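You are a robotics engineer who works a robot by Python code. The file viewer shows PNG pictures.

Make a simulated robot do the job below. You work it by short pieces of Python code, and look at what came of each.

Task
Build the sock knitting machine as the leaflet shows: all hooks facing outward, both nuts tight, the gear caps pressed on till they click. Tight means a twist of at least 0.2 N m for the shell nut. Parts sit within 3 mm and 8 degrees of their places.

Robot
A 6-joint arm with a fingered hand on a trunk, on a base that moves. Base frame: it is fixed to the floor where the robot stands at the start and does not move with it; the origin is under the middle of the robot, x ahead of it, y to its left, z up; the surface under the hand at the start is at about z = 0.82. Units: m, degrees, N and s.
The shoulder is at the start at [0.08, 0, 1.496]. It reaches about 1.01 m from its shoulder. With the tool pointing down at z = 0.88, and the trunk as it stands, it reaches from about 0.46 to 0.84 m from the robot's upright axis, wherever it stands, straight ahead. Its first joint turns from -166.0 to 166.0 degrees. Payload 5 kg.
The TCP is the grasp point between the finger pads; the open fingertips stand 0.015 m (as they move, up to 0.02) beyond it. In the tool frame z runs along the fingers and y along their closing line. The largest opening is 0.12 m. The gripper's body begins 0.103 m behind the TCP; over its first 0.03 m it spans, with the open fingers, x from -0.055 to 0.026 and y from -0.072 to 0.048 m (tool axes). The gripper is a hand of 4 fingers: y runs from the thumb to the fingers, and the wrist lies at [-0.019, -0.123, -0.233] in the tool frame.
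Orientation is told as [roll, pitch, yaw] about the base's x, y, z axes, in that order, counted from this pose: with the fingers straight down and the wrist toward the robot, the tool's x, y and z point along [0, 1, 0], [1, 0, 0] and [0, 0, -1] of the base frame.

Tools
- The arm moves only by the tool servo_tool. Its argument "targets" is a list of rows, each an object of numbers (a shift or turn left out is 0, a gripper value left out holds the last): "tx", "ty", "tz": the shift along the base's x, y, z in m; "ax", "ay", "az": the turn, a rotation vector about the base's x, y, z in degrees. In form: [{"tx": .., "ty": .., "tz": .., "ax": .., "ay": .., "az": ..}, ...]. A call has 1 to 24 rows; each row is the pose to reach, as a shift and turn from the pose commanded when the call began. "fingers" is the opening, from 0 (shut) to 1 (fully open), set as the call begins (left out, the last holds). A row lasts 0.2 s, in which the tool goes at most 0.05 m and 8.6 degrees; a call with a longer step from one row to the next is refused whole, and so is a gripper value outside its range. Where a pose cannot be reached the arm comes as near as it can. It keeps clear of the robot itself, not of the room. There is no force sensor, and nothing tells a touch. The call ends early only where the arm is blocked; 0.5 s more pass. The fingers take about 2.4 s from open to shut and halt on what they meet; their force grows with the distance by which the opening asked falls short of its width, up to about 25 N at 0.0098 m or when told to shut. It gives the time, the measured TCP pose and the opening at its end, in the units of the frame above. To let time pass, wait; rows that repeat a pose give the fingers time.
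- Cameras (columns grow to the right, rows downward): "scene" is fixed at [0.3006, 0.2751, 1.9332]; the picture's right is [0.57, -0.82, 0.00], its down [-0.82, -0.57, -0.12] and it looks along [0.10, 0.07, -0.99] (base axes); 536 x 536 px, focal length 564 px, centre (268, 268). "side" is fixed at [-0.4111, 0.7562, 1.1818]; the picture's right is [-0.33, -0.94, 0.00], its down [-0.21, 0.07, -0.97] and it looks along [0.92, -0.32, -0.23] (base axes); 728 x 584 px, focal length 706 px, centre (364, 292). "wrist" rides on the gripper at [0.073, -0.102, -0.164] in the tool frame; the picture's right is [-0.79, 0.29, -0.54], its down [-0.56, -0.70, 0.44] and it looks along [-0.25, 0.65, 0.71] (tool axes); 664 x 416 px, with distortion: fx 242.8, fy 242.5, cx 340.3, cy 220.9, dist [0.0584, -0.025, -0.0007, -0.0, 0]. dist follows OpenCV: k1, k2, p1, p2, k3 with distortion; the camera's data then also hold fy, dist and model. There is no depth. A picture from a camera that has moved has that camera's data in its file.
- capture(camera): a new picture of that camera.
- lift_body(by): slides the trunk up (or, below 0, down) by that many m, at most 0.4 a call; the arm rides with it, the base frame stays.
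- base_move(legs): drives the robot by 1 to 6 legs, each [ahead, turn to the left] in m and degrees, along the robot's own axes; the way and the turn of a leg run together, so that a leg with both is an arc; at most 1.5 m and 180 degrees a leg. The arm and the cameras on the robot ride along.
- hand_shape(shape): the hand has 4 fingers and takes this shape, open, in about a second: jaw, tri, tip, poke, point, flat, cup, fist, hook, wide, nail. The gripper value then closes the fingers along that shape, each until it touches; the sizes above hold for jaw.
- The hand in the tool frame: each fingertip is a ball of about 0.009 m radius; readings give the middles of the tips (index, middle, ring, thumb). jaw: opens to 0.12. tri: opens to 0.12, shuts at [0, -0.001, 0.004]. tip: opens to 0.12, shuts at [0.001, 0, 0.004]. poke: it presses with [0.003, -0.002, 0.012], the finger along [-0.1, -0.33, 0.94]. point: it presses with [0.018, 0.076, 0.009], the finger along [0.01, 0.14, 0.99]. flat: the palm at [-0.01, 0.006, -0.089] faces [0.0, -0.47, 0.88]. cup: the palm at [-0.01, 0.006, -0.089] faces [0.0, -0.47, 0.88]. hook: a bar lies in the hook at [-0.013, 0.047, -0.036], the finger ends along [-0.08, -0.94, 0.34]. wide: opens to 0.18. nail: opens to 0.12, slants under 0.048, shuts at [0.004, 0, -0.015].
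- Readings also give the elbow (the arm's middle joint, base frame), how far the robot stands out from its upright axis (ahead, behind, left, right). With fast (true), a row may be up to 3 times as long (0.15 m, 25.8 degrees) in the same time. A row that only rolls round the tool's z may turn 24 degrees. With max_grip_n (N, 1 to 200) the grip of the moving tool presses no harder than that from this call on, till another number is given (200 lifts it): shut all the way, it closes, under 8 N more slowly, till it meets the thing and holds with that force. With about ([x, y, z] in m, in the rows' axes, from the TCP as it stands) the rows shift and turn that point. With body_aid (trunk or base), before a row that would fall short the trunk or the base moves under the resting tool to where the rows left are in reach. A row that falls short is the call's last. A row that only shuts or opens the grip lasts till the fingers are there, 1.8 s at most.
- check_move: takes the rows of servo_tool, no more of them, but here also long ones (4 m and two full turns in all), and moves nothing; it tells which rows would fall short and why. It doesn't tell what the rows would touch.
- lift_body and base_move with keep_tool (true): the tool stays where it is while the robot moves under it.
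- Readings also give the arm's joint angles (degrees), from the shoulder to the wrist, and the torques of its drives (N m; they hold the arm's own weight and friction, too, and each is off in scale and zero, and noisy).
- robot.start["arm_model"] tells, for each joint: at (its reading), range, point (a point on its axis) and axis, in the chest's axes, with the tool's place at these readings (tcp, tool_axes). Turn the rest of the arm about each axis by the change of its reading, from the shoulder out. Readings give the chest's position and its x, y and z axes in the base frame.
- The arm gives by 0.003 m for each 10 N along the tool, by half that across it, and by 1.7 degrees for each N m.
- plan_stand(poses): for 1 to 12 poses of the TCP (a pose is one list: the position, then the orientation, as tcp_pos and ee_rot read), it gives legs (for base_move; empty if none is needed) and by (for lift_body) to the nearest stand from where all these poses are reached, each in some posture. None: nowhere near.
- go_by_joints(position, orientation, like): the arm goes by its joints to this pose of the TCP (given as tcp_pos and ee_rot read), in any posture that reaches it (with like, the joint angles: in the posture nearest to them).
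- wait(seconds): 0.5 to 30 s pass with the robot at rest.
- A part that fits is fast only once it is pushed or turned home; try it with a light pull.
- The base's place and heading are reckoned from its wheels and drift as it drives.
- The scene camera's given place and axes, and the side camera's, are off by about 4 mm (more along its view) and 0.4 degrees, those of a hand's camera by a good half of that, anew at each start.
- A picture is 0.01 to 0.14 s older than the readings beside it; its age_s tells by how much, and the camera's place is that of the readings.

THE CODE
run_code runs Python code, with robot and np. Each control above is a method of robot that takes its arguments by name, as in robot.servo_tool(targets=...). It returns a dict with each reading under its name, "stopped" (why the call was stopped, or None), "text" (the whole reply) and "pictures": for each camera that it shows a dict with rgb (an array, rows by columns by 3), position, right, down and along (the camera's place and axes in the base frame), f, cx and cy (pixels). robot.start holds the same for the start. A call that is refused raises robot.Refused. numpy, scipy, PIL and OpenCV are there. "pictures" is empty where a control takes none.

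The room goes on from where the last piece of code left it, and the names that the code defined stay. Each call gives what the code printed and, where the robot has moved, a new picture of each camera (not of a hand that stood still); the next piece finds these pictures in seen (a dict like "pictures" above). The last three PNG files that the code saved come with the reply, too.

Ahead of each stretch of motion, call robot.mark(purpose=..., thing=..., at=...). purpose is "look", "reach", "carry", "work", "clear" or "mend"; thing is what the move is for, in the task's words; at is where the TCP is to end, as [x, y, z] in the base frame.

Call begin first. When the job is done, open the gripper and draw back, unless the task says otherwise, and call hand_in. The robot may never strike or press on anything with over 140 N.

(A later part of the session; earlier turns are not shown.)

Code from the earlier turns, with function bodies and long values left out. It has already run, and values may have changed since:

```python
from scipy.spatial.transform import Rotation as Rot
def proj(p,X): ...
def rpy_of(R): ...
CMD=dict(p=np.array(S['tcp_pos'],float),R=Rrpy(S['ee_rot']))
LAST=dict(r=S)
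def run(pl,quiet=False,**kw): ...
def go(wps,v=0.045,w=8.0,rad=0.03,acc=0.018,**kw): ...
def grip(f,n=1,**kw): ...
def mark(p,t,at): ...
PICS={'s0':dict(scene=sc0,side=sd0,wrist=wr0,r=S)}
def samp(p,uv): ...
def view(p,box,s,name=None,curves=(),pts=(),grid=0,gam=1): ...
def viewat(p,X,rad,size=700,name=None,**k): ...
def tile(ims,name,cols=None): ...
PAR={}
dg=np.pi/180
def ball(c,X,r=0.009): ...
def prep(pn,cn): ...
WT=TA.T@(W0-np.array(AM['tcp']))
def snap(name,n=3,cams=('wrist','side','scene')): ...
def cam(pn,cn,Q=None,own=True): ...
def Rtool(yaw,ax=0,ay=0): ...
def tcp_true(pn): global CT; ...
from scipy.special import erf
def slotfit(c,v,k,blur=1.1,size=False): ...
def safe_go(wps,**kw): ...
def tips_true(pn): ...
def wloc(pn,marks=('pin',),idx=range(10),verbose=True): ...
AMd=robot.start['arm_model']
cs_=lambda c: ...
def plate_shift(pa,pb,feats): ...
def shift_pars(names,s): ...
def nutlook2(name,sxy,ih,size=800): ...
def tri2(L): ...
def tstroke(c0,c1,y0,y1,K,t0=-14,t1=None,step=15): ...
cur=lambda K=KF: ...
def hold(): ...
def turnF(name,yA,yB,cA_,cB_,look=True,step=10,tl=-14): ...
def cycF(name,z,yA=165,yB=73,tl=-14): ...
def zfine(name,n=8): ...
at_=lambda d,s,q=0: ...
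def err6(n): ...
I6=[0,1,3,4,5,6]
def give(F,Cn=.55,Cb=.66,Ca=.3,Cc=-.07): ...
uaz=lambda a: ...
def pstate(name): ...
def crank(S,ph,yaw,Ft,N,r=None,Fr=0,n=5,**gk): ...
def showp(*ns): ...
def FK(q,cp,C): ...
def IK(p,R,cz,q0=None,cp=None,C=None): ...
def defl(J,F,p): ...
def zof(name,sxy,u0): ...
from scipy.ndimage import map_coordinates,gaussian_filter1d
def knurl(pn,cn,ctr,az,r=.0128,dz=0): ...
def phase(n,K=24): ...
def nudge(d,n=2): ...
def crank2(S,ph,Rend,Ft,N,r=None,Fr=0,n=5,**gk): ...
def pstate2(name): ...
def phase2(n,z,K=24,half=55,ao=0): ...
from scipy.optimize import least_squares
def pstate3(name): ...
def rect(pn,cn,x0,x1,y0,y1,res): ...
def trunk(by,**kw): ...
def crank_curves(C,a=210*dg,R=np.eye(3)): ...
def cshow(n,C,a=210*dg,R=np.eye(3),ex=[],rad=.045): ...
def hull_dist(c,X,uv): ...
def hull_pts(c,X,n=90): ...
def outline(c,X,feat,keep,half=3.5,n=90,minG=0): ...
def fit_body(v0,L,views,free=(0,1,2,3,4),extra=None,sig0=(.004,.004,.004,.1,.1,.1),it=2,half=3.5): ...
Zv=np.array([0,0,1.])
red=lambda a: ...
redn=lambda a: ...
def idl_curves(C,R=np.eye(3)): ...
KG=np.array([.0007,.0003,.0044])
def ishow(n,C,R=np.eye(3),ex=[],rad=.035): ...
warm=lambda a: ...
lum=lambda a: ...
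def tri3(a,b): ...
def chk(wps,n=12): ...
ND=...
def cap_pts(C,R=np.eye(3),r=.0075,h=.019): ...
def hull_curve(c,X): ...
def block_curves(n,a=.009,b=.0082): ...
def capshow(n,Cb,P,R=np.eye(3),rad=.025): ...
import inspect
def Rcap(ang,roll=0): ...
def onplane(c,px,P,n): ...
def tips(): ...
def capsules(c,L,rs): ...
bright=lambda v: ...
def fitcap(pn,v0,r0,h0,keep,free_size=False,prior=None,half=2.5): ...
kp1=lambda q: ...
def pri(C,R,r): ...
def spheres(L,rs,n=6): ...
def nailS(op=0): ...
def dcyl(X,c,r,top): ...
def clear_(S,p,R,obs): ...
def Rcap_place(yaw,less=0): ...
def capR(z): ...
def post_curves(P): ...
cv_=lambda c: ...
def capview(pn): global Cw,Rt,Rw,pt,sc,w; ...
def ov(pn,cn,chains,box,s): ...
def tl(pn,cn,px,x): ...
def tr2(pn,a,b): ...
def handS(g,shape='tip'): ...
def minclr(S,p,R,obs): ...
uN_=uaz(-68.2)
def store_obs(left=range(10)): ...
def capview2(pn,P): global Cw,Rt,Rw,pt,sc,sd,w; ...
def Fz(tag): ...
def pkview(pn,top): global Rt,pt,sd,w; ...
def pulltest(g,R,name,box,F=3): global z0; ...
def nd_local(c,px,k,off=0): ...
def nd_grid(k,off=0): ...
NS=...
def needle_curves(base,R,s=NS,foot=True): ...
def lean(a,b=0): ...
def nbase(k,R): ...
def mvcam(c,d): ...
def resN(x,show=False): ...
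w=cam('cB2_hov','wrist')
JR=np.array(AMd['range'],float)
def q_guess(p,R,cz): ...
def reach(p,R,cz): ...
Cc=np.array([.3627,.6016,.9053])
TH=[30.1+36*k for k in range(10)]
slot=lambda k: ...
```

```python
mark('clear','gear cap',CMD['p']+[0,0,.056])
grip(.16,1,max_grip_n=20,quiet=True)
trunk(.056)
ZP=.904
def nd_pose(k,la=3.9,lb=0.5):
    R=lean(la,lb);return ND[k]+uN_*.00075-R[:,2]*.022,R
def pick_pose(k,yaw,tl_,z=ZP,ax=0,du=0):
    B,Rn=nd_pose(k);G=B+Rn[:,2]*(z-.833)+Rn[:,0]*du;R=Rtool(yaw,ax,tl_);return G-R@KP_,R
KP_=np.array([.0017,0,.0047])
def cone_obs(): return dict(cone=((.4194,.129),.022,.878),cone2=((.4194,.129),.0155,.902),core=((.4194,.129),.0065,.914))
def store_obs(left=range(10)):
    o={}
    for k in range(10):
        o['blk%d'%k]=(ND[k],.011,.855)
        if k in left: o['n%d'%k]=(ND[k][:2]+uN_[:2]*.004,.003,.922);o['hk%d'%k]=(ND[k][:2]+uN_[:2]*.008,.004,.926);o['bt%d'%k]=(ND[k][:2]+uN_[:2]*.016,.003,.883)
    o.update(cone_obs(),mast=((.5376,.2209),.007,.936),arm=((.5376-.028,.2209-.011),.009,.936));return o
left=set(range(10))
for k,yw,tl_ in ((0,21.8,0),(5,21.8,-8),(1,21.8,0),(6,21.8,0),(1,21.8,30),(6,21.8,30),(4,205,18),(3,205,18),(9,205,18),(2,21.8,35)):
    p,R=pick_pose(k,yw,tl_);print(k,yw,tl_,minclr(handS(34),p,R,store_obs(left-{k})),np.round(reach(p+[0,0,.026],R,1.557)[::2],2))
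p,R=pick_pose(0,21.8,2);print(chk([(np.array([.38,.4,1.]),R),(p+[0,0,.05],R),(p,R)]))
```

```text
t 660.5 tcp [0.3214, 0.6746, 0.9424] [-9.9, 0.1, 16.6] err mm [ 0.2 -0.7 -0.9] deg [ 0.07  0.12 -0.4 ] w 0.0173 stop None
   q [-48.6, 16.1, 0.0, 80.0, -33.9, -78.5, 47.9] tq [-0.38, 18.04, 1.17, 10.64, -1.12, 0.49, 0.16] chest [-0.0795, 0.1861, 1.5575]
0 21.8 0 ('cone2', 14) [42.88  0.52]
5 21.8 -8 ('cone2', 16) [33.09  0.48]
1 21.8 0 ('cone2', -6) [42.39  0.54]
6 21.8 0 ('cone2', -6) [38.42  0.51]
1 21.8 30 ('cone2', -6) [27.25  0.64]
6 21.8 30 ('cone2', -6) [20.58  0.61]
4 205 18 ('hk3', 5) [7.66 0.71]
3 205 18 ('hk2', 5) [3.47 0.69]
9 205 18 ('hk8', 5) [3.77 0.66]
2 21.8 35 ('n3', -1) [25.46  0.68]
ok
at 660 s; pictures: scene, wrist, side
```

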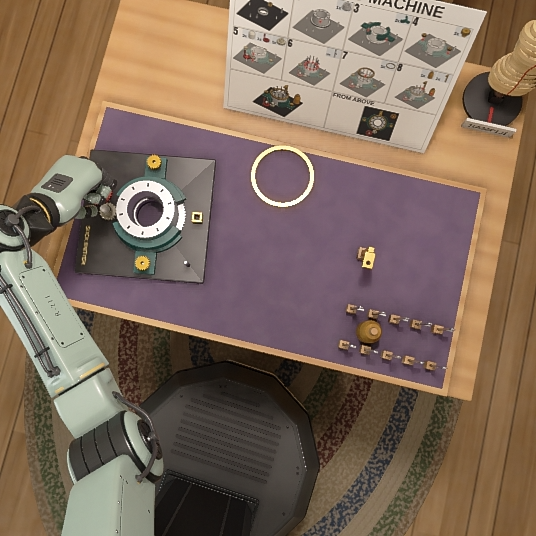

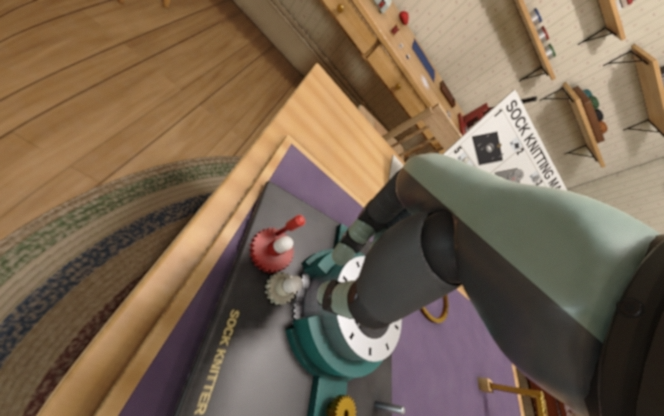

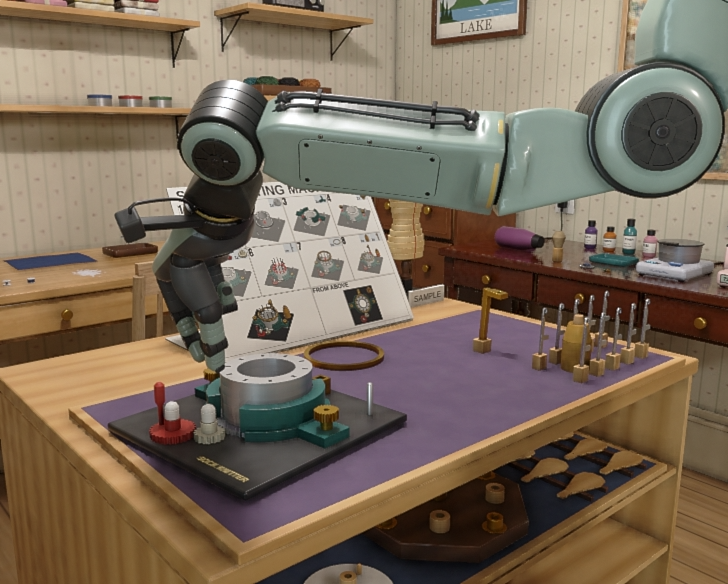

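```python
p,R=pick_pose(0,20,0);tg=p+np.array([.0003,.0008,.0015]);mark('reach','needle',tg)
safe_go([((.335,.62,.965),Rtool(18,0,-7)),(tg+[0,0,.055],R),(tg,R,.014)],rad=.03,fingers=.15);tips()
def ndshow(pn,B,Rn,extra=(),rad=.055,ctr=.05,name='a.png',cams=('wrist','side'),size=900):
    ims=[]
    for cn in cams:
        c=cam(pn,cn);T=tips_true(pn);ims.append(viewat(c,B+Rn[:,2]*ctr,rad,size,gam=.7,grid=10,curves=needle_curves(B,Rn)+[ball(c,T[0]),ball(c,T[3],.01)]+list(extra)))
    tile(ims,name)
snap('n0_pre',3);prep('n0_pre','wrist');ndshow('n0_pre',*nd_pose(0),extra=block_curves(ND[0],.0085,.00715)[:1])
```

```text
t 664.3 tcp [0.4405, 0.1728, 0.9101] [-0.2, 0.1, 19.8] err mm [ 0.9 -2.3  0. ] deg [-0.22  0.03 -0.2 ] w 0.0166 stop None
   q [33.5, -4.7, 0.0, 100.1, 22.6, -65.9, -39.8] tq [-0.8, 10.21, 1.24, 10.85, 0.81, 0.85, 0.21] chest [-0.0796, 0.1858, 1.5575]
t 664.3 gap 37.6 w 0.0166 [[1.4, 18.3, 5.0], [-0.2, -19.3, 4.4]]
at 664 s; pictures: scene, wrist, side, a.png
```

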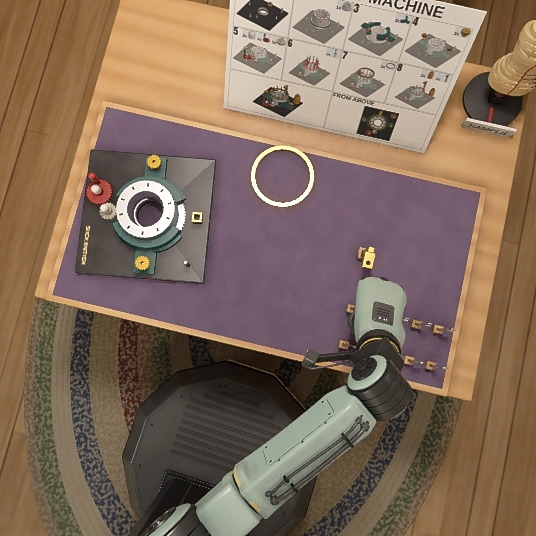

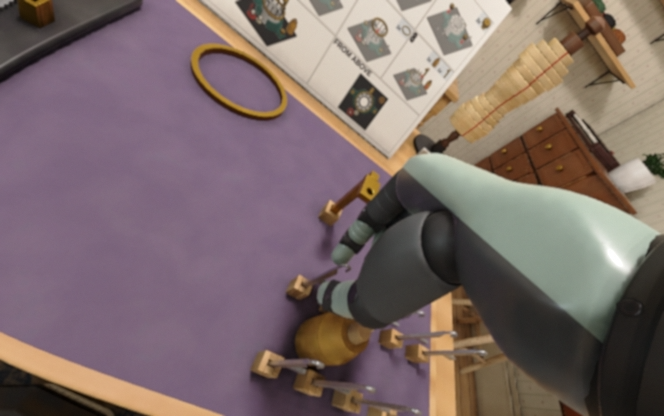

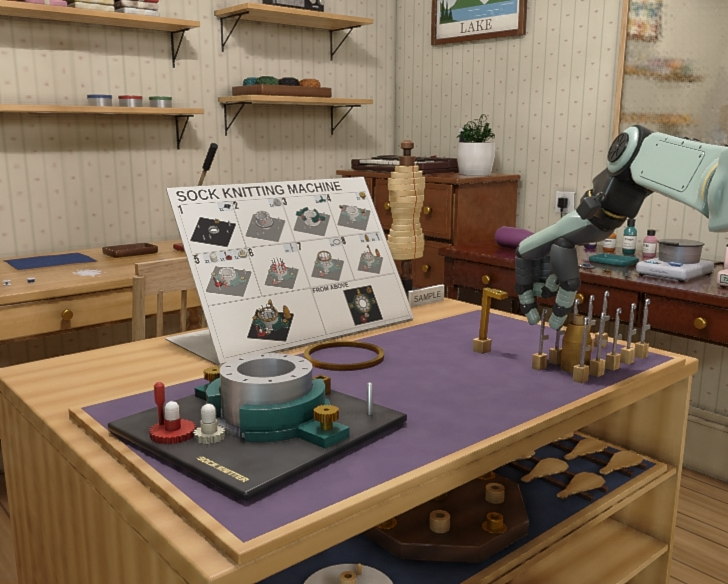

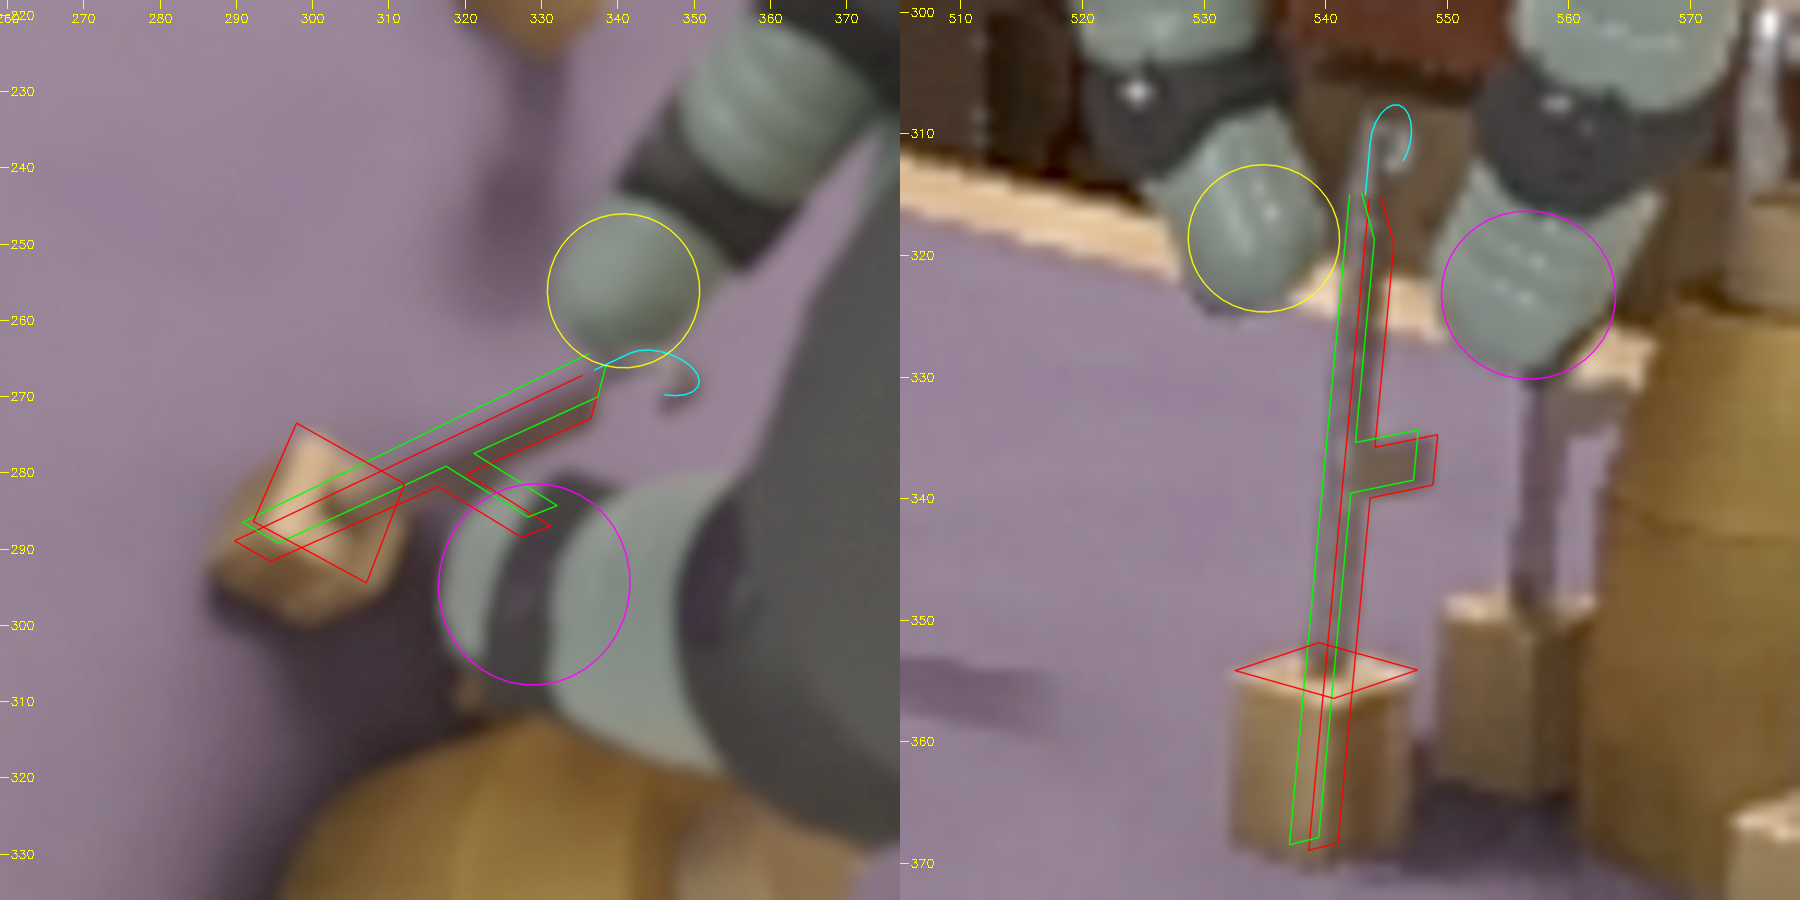

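```python
run([(CMD['p']+[-.0004,.0006,-.001],CMD['R'])],quiet=True)
def shut(F=6):
    for i in range(3):
        grip(0,1,max_grip_n=F,quiet=True);ft=np.array(LAST['r']['fingertips']);g=np.linalg.norm(ft[0]-ft[3])
        if g<.0245: break
    tips()
shut();snap('n0_g',2,('wrist','side'));prep('n0_g','wrist')
B,Rn=nd_pose(0);mark('carry','needle',slot(0)+[0,0,.03])
go([(CMD['p']+Rn[:,2]*.034,None,.008)]);tips()
snap('n0_l',4);prep('n0_l','wrist')
p0_,R0_=tcp_true('n0_g');pt,Rt=tcp_true('n0_l');NH=((B-p0_)@R0_,R0_.T@Rn)
ndshow('n0_l',pt+Rt@NH[0],Rt@NH[1]);
tile([view(cam('n0_l','wrist'),(270,245,360,315),11,gam=.7,grid=10),view(cam('n0_l','side'),(515,275,575,360),10,gam=.7,grid=10)],'b.png')
```

```text
t 665.9 gap 19.1 w 0.0001 [[3.6, 7.7, 5.6], [0.8, -11.1, 4.3]]
t 667.3 tcp [0.4416, 0.172, 0.9428] [-0.2, 0.1, 19.8] err mm [ 1.3 -1.6 -0.2] deg [-0.22  0.03 -0.2 ] w 0.0001 stop None
   q [33.6, -4.4, 0.0, 105.4, 21.8, -71.0, -37.6] tq [-0.21, 10.68, 0.9, 10.72, 0.95, 0.84, 0.13] chest [-0.0796, 0.1858, 1.5575]
t 667.3 gap 15.2 w 0.0001 [[3.1, 3.7, 5.1], [0.3, -11.2, 4.5]]
at 667 s; pictures: scene, wrist, side, a.png, b.png
```

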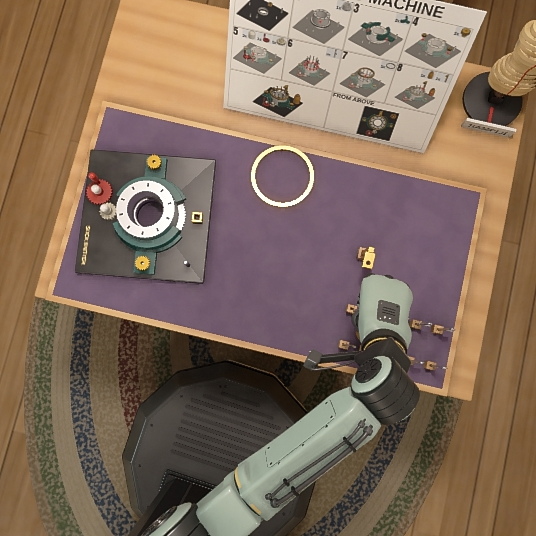

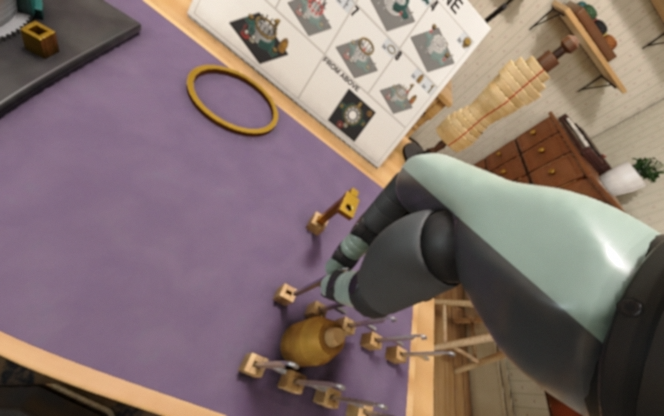

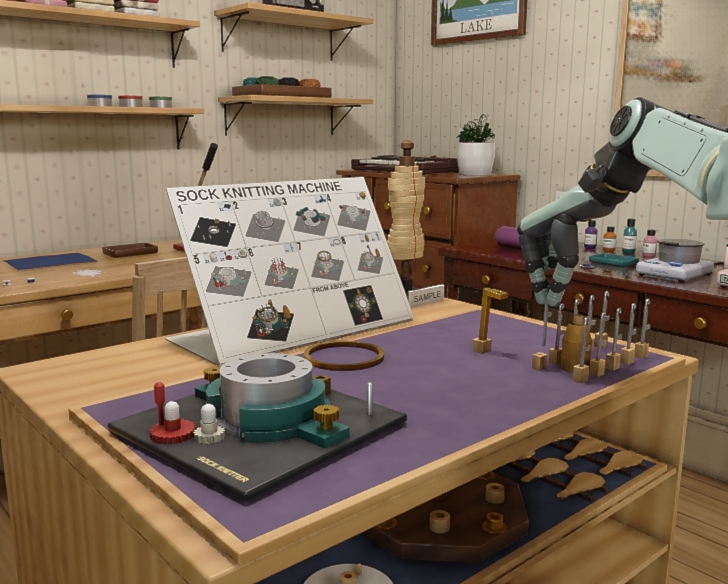

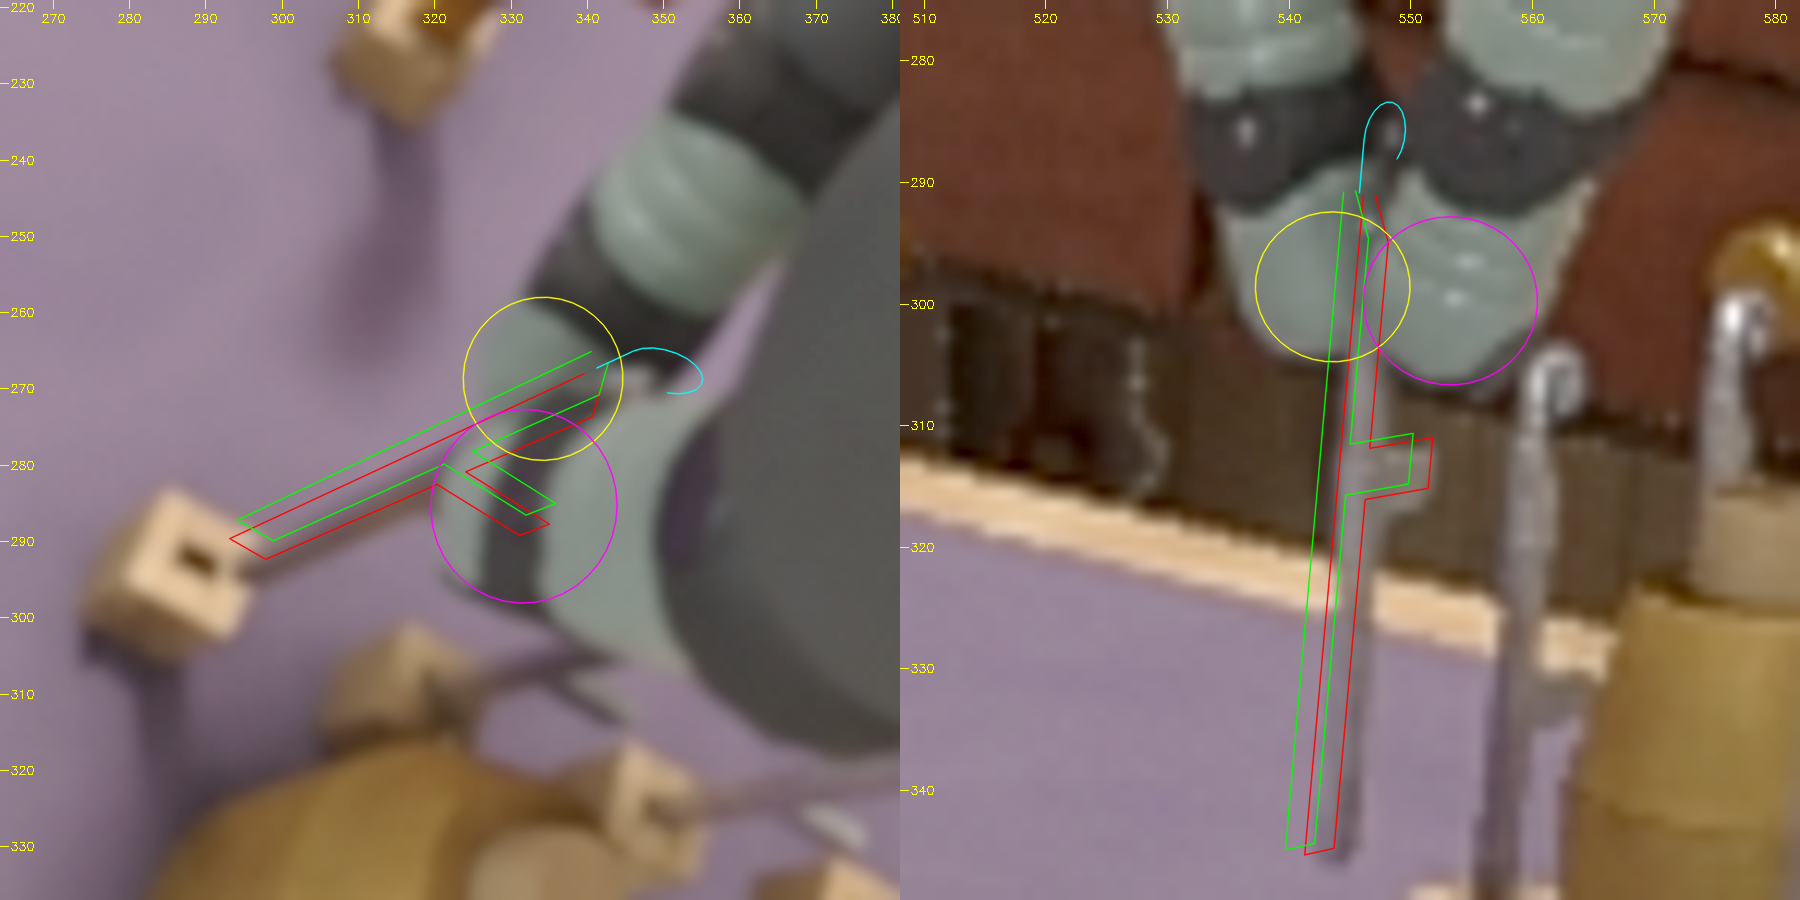

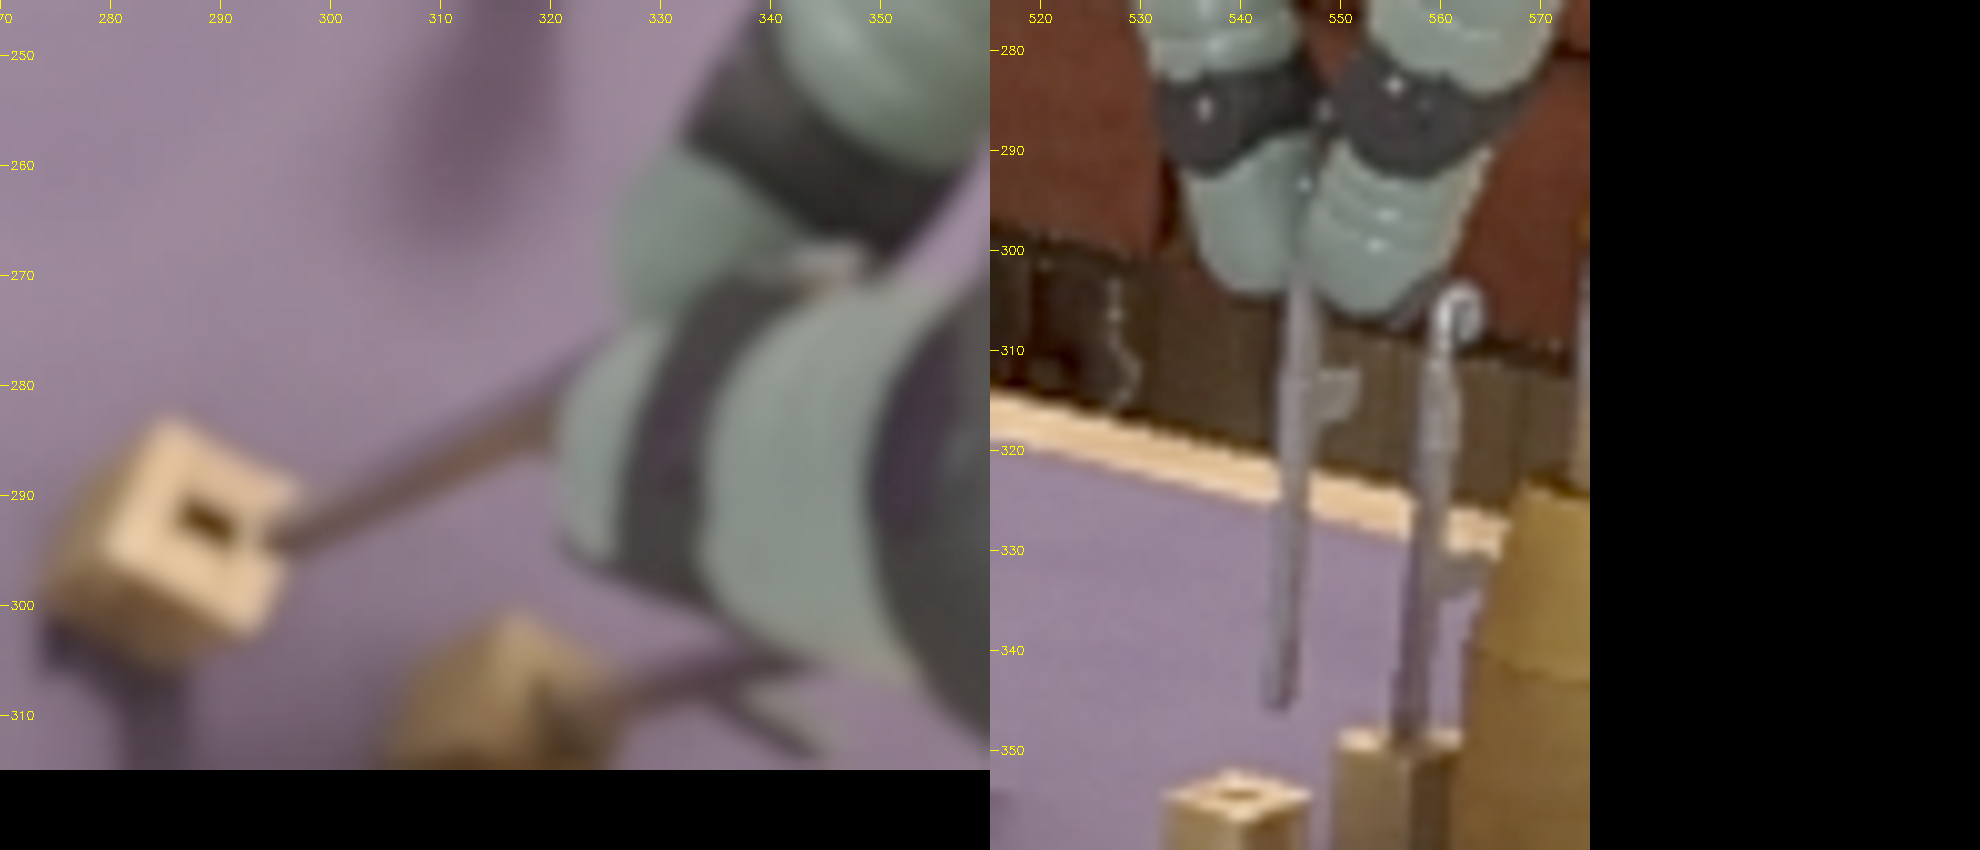

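```python
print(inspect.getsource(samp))
def strip_fit(c,B,Rn,z0_,z1_,half=1.6,blur=None):
    """sideways offset (px) of the shank between heights z0_,z1_, by a bg|face|face|bg profile"""
    blur=blur or (1.0 if 'dist' in c and c.get('dist') is not None and np.any(c['dist']) else .55)
    hw,ht=NS['hw'],NS['ht'];zm=(z0_+z1_)/2;A=lambda z:proj(c,B+Rn[:,2]*z);t=A(z1_)-A(z0_);t/=np.linalg.norm(t);n=np.array([-t[1],t[0]])
    cor=np.array([(a,b,zm) for a in(-hw,hw) for b in(-ht,ht)])@Rn.T+B;o=(proj(c,cor)-A(zm))@n;i=np.argsort(o);mid=min(i[1:3],key=lambda j:np.linalg.norm(cor[j]-c['position']))
    e=np.array([o[i[0]],o[mid],o[i[3]]]);s=np.arange(e[0]-half-2.2*blur-1,e[2]+half+2.2*blur+1,.5)
    P=np.array([A(z) for z in np.linspace(z0_,z1_,8)]);I=samp(c,P[:,None]+s[None,:,None]*n).mean(0)
    def res(d):
        st=[.5*(1+erf((s-x-d)/blur/2**.5)) for x in e];M=np.stack([1-st[0],st[0]-st[1],st[1]-st[2],st[2]],1)
        Mr=np.vstack([M,[0,.25,-.25,0]]);co=np.linalg.lstsq(Mr,np.vstack([I,np.zeros(3)]),rcond=None)[0];return np.sum((Mr@co-np.vstack([I,np.zeros(3)]))**2),co
    ds=np.arange(-half,half+.01,.1);E=np.array([res(d)[0] for d in ds]);j=E.argmin();co=res(ds[j])[1]
    con=min(np.abs(co[1:3]-co[0]).max(),np.abs(co[1:3]-co[3]).max());q=np.sqrt(E[j]/len(s)/3)/max(con,1e-3)
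    return dict(z=zm,uv=A(zm)+n*ds[j],n=n,d=ds[j],q=q,con=con,ok=0<j<len(ds)-1)
def end_fit(c,B,Rn,half=2.5):
    A=lambda z:proj(c,B+Rn[:,2]*z);t=A(.01)-A(0);t/=np.linalg.norm(t);n=np.array([-t[1],t[0]])
    vs=-np.sign((B-c['position'])@Rn[:,1]);F=B+Rn[:,1]*vs*NS['ht'];P=proj(c,F+np.linspace(-.0017,.0017,5)[:,None]*Rn[:,0]);s=np.arange(-half-1,half+1.01,.25)
    I=samp(c,P[:,None]+s[None,:,None]*t).mean(0);g=np.linalg.norm(np.gradient(gaussian_filter1d(I,1.5,axis=0),axis=0),axis=1)[4:-4];j=g.argmax()
    return dict(uv=proj(c,F)+t*s[4:-4][j],t=t,vs=vs,d=s[4:-4][j],g=g[j],ok=0<j<len(g)-1)
for cn in('wrist','side'):
    c=cam('n0_l',cn);B_=pt+Rt@NH[0];Rn_=Rt@NH[1]
    for a_ in np.arange(.002,.04,.008): o=strip_fit(c,B_,Rn_,a_,a_+.008,4 if cn=='wrist' else 2.5);print(cn,a_,{k:np.round(v,2) for k,v in o.items() if k in('d','q','con','ok')})
```

```text
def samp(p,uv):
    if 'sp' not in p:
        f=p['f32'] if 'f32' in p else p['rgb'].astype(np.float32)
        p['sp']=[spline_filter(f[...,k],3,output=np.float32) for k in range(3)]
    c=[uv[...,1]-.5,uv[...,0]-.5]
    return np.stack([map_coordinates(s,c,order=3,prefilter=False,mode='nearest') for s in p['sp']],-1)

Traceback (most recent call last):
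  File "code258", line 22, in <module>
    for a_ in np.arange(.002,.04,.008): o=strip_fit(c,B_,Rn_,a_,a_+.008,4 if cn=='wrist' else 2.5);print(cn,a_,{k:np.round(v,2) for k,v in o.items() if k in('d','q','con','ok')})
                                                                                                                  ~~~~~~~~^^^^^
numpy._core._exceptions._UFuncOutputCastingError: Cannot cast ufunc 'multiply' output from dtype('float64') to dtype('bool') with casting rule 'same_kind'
at 667 s; pictures: none, as the robot has not moved
```

```python
def ndmove(B,Rn,x,piv=.071):
    """turn about the pinch point by x[3:] and shift by x[:3], in the needle's axes"""
    G=B+Rn[:,2]*piv;R=Rn@Rot.from_rotvec(x[3:]).as_matrix();return G+Rn@x[:3]-R[:,2]*piv,R
def ndfit(pn,B,Rn,cams=('wrist','side'),sig=(.0012,.0012,.001,.06,.06,.02),zr={'wrist':(.002,.034),'side':(.002,.042)},half0=4,verbose=True,ends=True,cs=None,man=()):
    sig=np.array(sig);x=np.zeros(6);cs=cs or {cn:cam(pn,cn) for cn in cams}
    for it in range(3):
        B1,R1=ndmove(B,Rn,x);ob=[];en=[]
        for cn,c in cs.items():
            h=(half0 if cn=='wrist' else half0*.65) if it==0 else 1.3
            for a_ in np.arange(zr[cn][0],zr[cn][1]-.007,.008):
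                o=strip_fit(c,B1,R1,a_,a_+.008,h)
                if o['ok'] and o['q']<.16 and o['con']>8: ob.append((cn,c,o))
            if ends and it>0:
                o=end_fit(c,B1,R1,2.5 if it==1 else 1.5)
                if o['ok']: en.append((cn,c,o))
        def res(x):
            B2,R2=ndmove(B,Rn,x)
            return np.r_[[(proj(c,B2+R2[:,2]*o['z'])-o['uv'])@o['n']/(.2+2*o['q']) for _,c,o in ob],[(proj(c,B2+R2[:,1]*o['vs']*NS['ht'])-o['uv'])@o['t']/.4 for _,c,o in en],
                         np.ravel([(proj(cs[cn],B2+R2@np.array(l))-uv)/.35 for cn,l,uv in man]),x/sig]
        s=least_squares(res,x,loss='soft_l1',x_scale=sig);x=s.x
    if verbose: print('fit',np.round(x[:3]*1e3,1),np.round(x[3:]/dg,1),[(cn[0],int(o['z']*1e3),round(float(r_),1)) for (cn,c,o),r_ in zip(ob,s.fun)],[(cn[0],round(float(r_),1)) for (cn,c,o),r_ in zip(en,s.fun[len(ob):])])
    return ndmove(B,Rn,x)
def inh(pn,B,Rn):
    p,R=tcp_true(pn);H=((B-p)@R,R.T@Rn);print('in hand: foot',np.round(H[0]*1e3,1),'axis',np.round(H[1][:,2],3),'hook',np.round(H[1][:,0],3));return H
B1,R1=ndfit('n0_l',pt+Rt@NH[0],Rt@NH[1],sig=(.0012,.0012,.001,.06,.06,.02));NH1=inh('n0_l',B1,R1)
ndshow('n0_l',B1,R1,ctr=.03,rad=.04)
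```

```text
fit [ 1.2 -1.  -1.1] [-0.3 -1.9 -0. ] [('w', 6, -0.1), ('w', 14, -0.1), ('w', 22, -0.1), ('w', 30, -0.1), ('s', 6, 0.5), ('s', 14, 0.2), ('s', 22, -0.1), ('s', 30, 0.5), ('s', 38, -1.4)] [('s', 0.5)]
in hand: foot [ 2.7 -1.2 75.3] axis [-0.033  0.015 -0.999] hook [-0.999  0.036  0.033]
at 667 s; pictures: a.png
```

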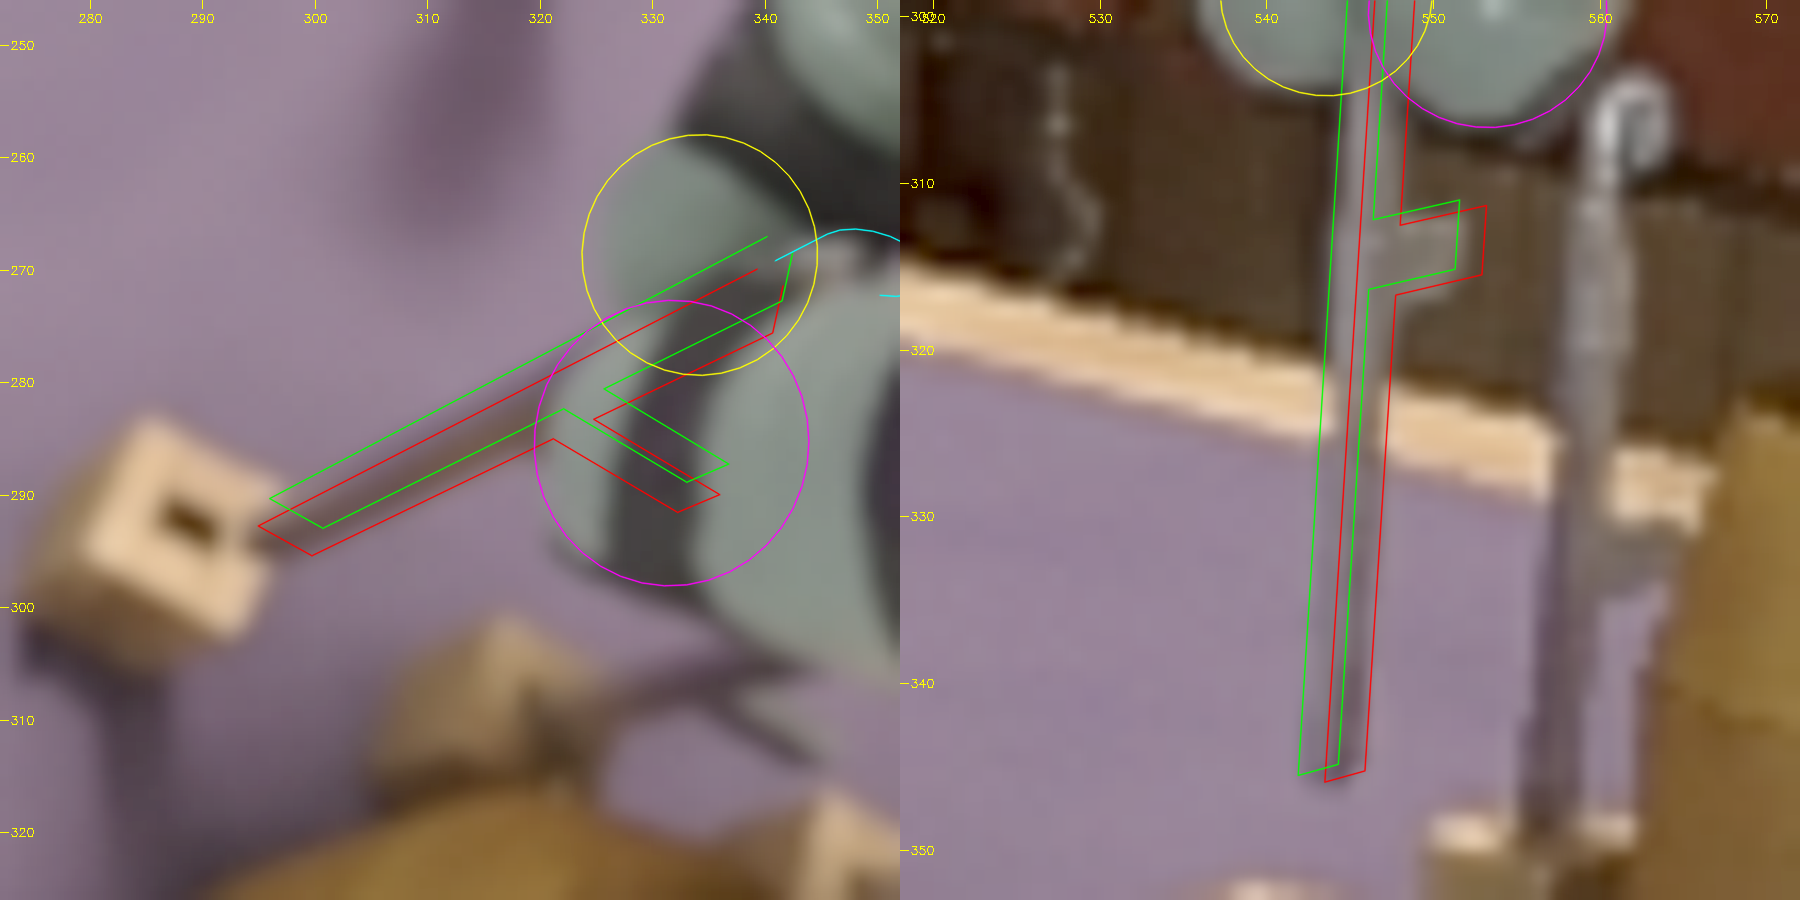

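```python
def settwist(H,tw,flip=False):
    z=H[1][:,2];h=np.array([-np.cos(tw*dg),np.sin(tw*dg),0])*(-1 if flip else 1);h=h-z*(h@z);h/=np.linalg.norm(h);return (H[0],np.c_[h,np.cross(z,h),z])
NH=settwist(NH1,6);print(np.round(NH[1],3))
def Rslot(k): u=uaz(TH[k]);return np.c_[u,np.cross(Zv,u),Zv]
def place_pose(k,H,h):
    R=Rslot(k)@H[1].T;return slot(k)+[0,0,h]-R@H[0],R
p,R=place_pose(0,NH,.006);tg=p+np.array([.0005,.0005,.0012]);print(rpy_of(R),reach(p+[0,0,.02],R,1.557)[::2])
mark('carry','needle',tg)
safe_go([((.437,.23,1.005),Rtool(28,0,0)),(tg+[0,0,.022],R),(tg,R,.01)],rad=.04);tips()
def slot_rect(k,z=0): return slot(k)+[0,0,z]+np.array([(a,b,0) for a,b in((1,1),(1,-1),(-1,-1),(-1,1),(1,1))])*[.00335,.00185,0]@Rslot(k).T
snap('n0_o',4);prep('n0_o','wrist');w=cam('n0_o','wrist');sd=cam('n0_o','side');pt,Rt=tcp_true('n0_o');B1,R1=pt+Rt@NH[0],Rt@NH[1]
tile([view(c_,np.r_[proj(c_,Cc+[0,0,.02])-h_,proj(c_,Cc+[0,0,.02])+h_].astype(int),450/h_,gam=.8,grid=10,curves=needle_curves(B1,R1)[:2]+[slot_rect(k) for k in range(10)]) for c_,h_ in((w,75),(sd,60))],'a.png')
```

```text
[[-0.994  0.105 -0.033]
 [ 0.104  0.994  0.015]
 [ 0.034  0.011 -0.999]]
[ -1.8782  -0.8324 114.1244] (np.float64(22.980765670352483), np.float64(0.6431259451517323))
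t 671.1 tcp [0.4028, 0.625, 0.987] [-1.7, -0.5, 113.6] err mm [-0.4 -0.4 -0.9] deg [-0.38  0.03 -0.52] w 0.0001 stop None
   q [-15.7, 26.6, 0.0, 71.4, 36.6, -89.3, -78.7] tq [-0.28, 21.34, 1.13, 10.18, 1.38, 0.26, 0.15] chest [-0.0795, 0.1861, 1.5575]
t 671.1 gap 17.7 w 0.0001 [[3.1, 7.4, 5.1], [-0.2, -9.9, 3.2]]
at 671 s; pictures: scene, wrist, side, a.png
```

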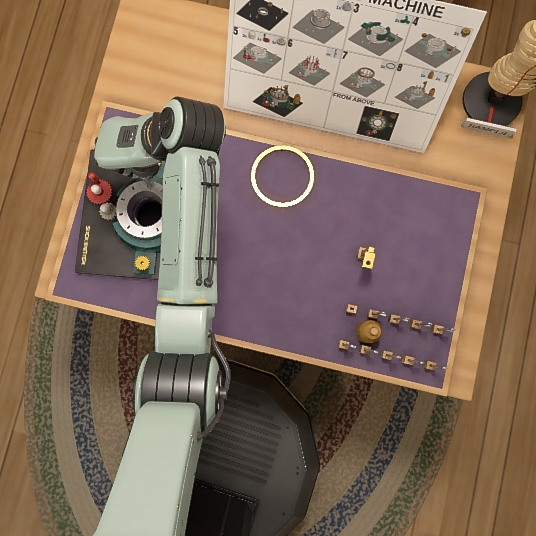

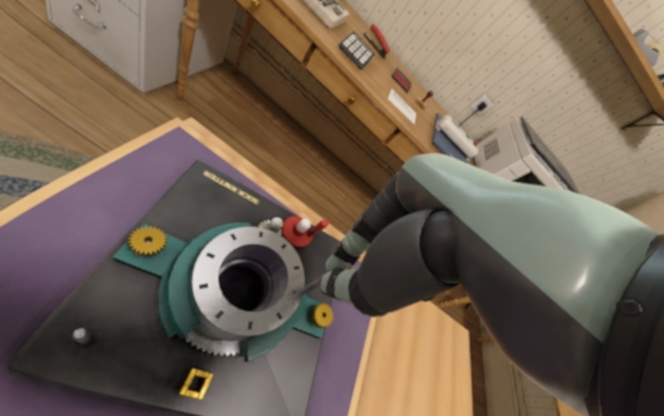

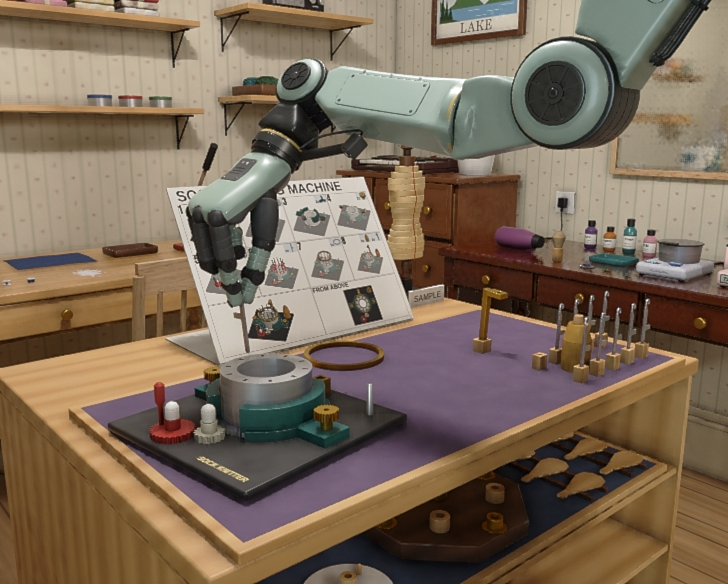

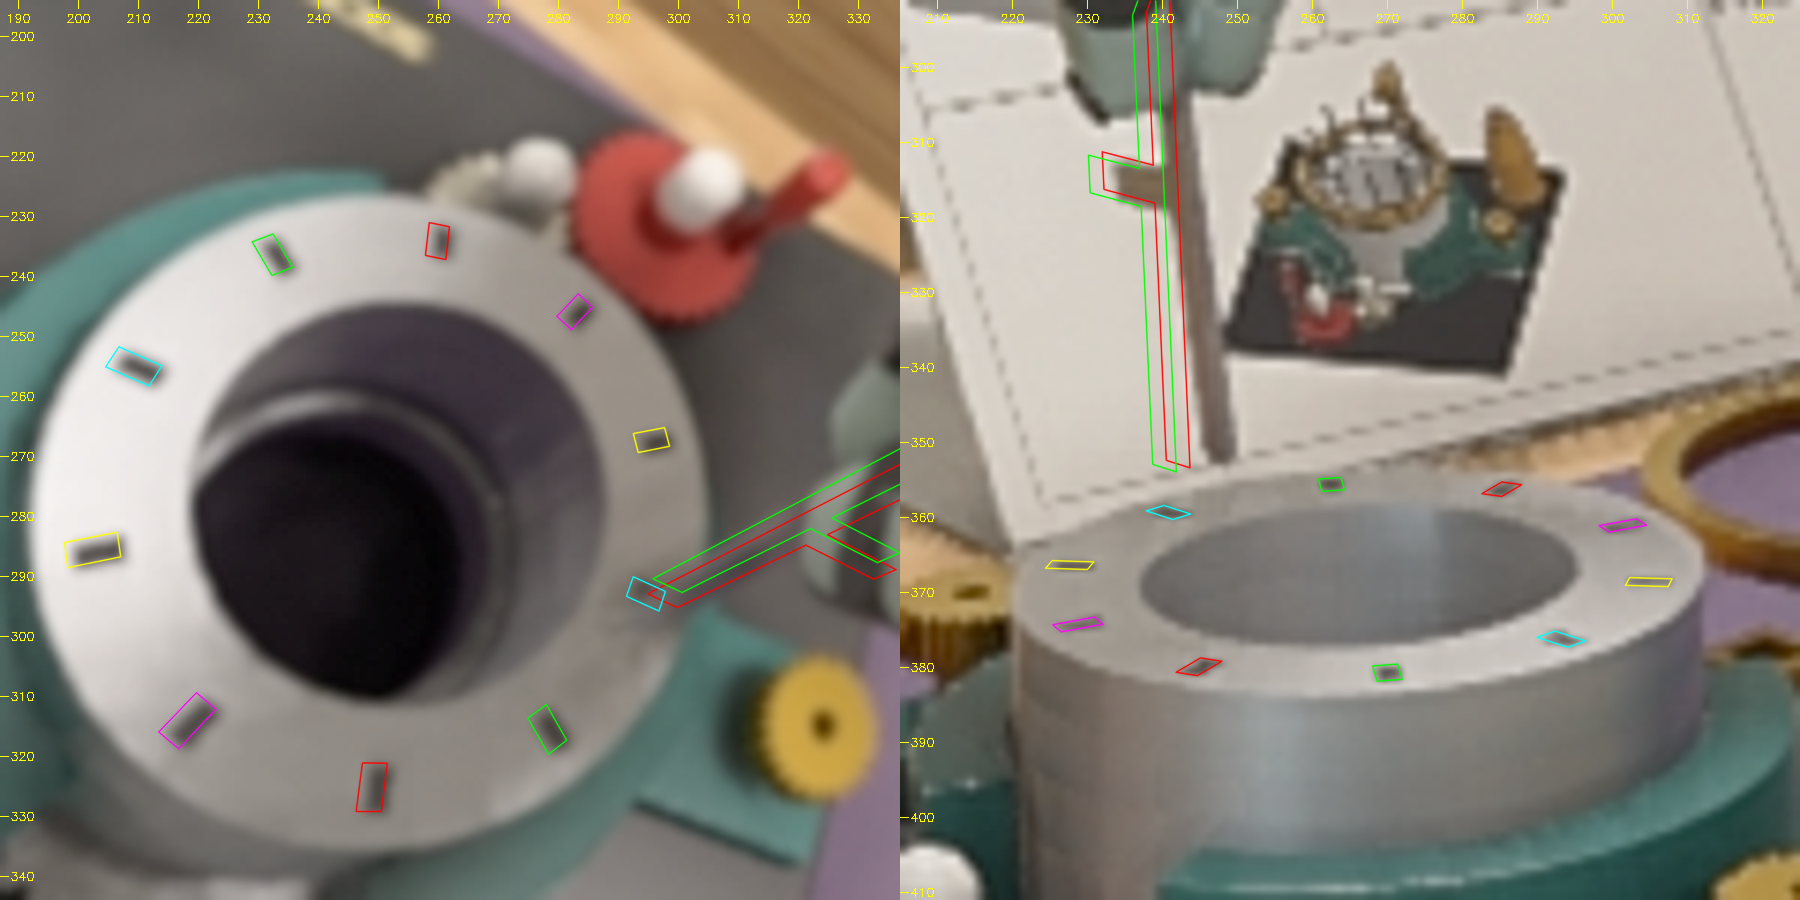

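```python
wloc('n0_o',(),idx=range(1,10))
pt,Rt=tcp_true('n0_o');B1,R1=pt+Rt@NH[0],Rt@NH[1]
B1,R1=ndmove(B1,R1,np.r_[0,-.0008,0,-5*dg,2*dg,0])
B1,R1=ndfit('n0_o',B1,R1,half0=3.5);NH1=inh('n0_o',B1,R1)
def slotshow(pn,k,B,Rn,rad=.018,name='a.png'):
    print('foot-slot (u,v,z)',np.round((B-slot(k))@Rslot(k)*1e3,2),'lean u,v',np.round(Rn[:,2]@Rslot(k)[:,:2]/dg,1),'twist',np.round(Rn[:,0]@Rslot(k)[:,1]/dg,1))
    tile([viewat(cam(pn,cn),slot(k)+[0,0,.008],rad,900,gam=.7,grid=5,curves=needle_curves(B,Rn)[:2]+[slot_rect(k)]) for cn in('wrist','side')],name)
slotshow('n0_o',0,B1,R1);ndshow('n0_o',B1,R1,name='b.png')
tile([viewat(cam('n0_o',cn),slot(0)+[0,0,.008],.018,900,gam=.8,grid=5) for cn in('wrist','side')],'c.png')
```

```text
1:(-0.05,-0.10 q0.02) 2:(0.01,-0.02 q0.02) 3:(0.16,-0.02 q0.02) 4:(-0.01,-0.03 q0.02) 5:(0.00,-0.05 q0.01) 6:(0.11,0.02 q0.02) 7:(0.16,0.06 q0.03) 8:(-0.06,0.03 q0.03) 9:(-0.12,0.03 q0.05) [] 
true-read [ 0.09 -1.13  0.68] true-cmd [-0.32 -1.5  -0.2 ]
fit [-0.5 -0.3  0.2] [0.5 0.7 0. ] [('w', 14, -0.2), ('w', 22, 0.2), ('s', 6, -0.1), ('s', 14, -0.1), ('s', 38, -0.2)] [('w', -0.4), ('s', 0.2)]
in hand: foot [ 5.8 -8.3 74.6] axis [-0.071  0.098 -0.993] hook [-0.992  0.101  0.081]
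foot-slot (u,v,z) [-4.44 -7.96  7.6 ] lean u,v [2.9 4.7] twist -0.6
at 671 s; pictures: a.png, b.png, c.png
```

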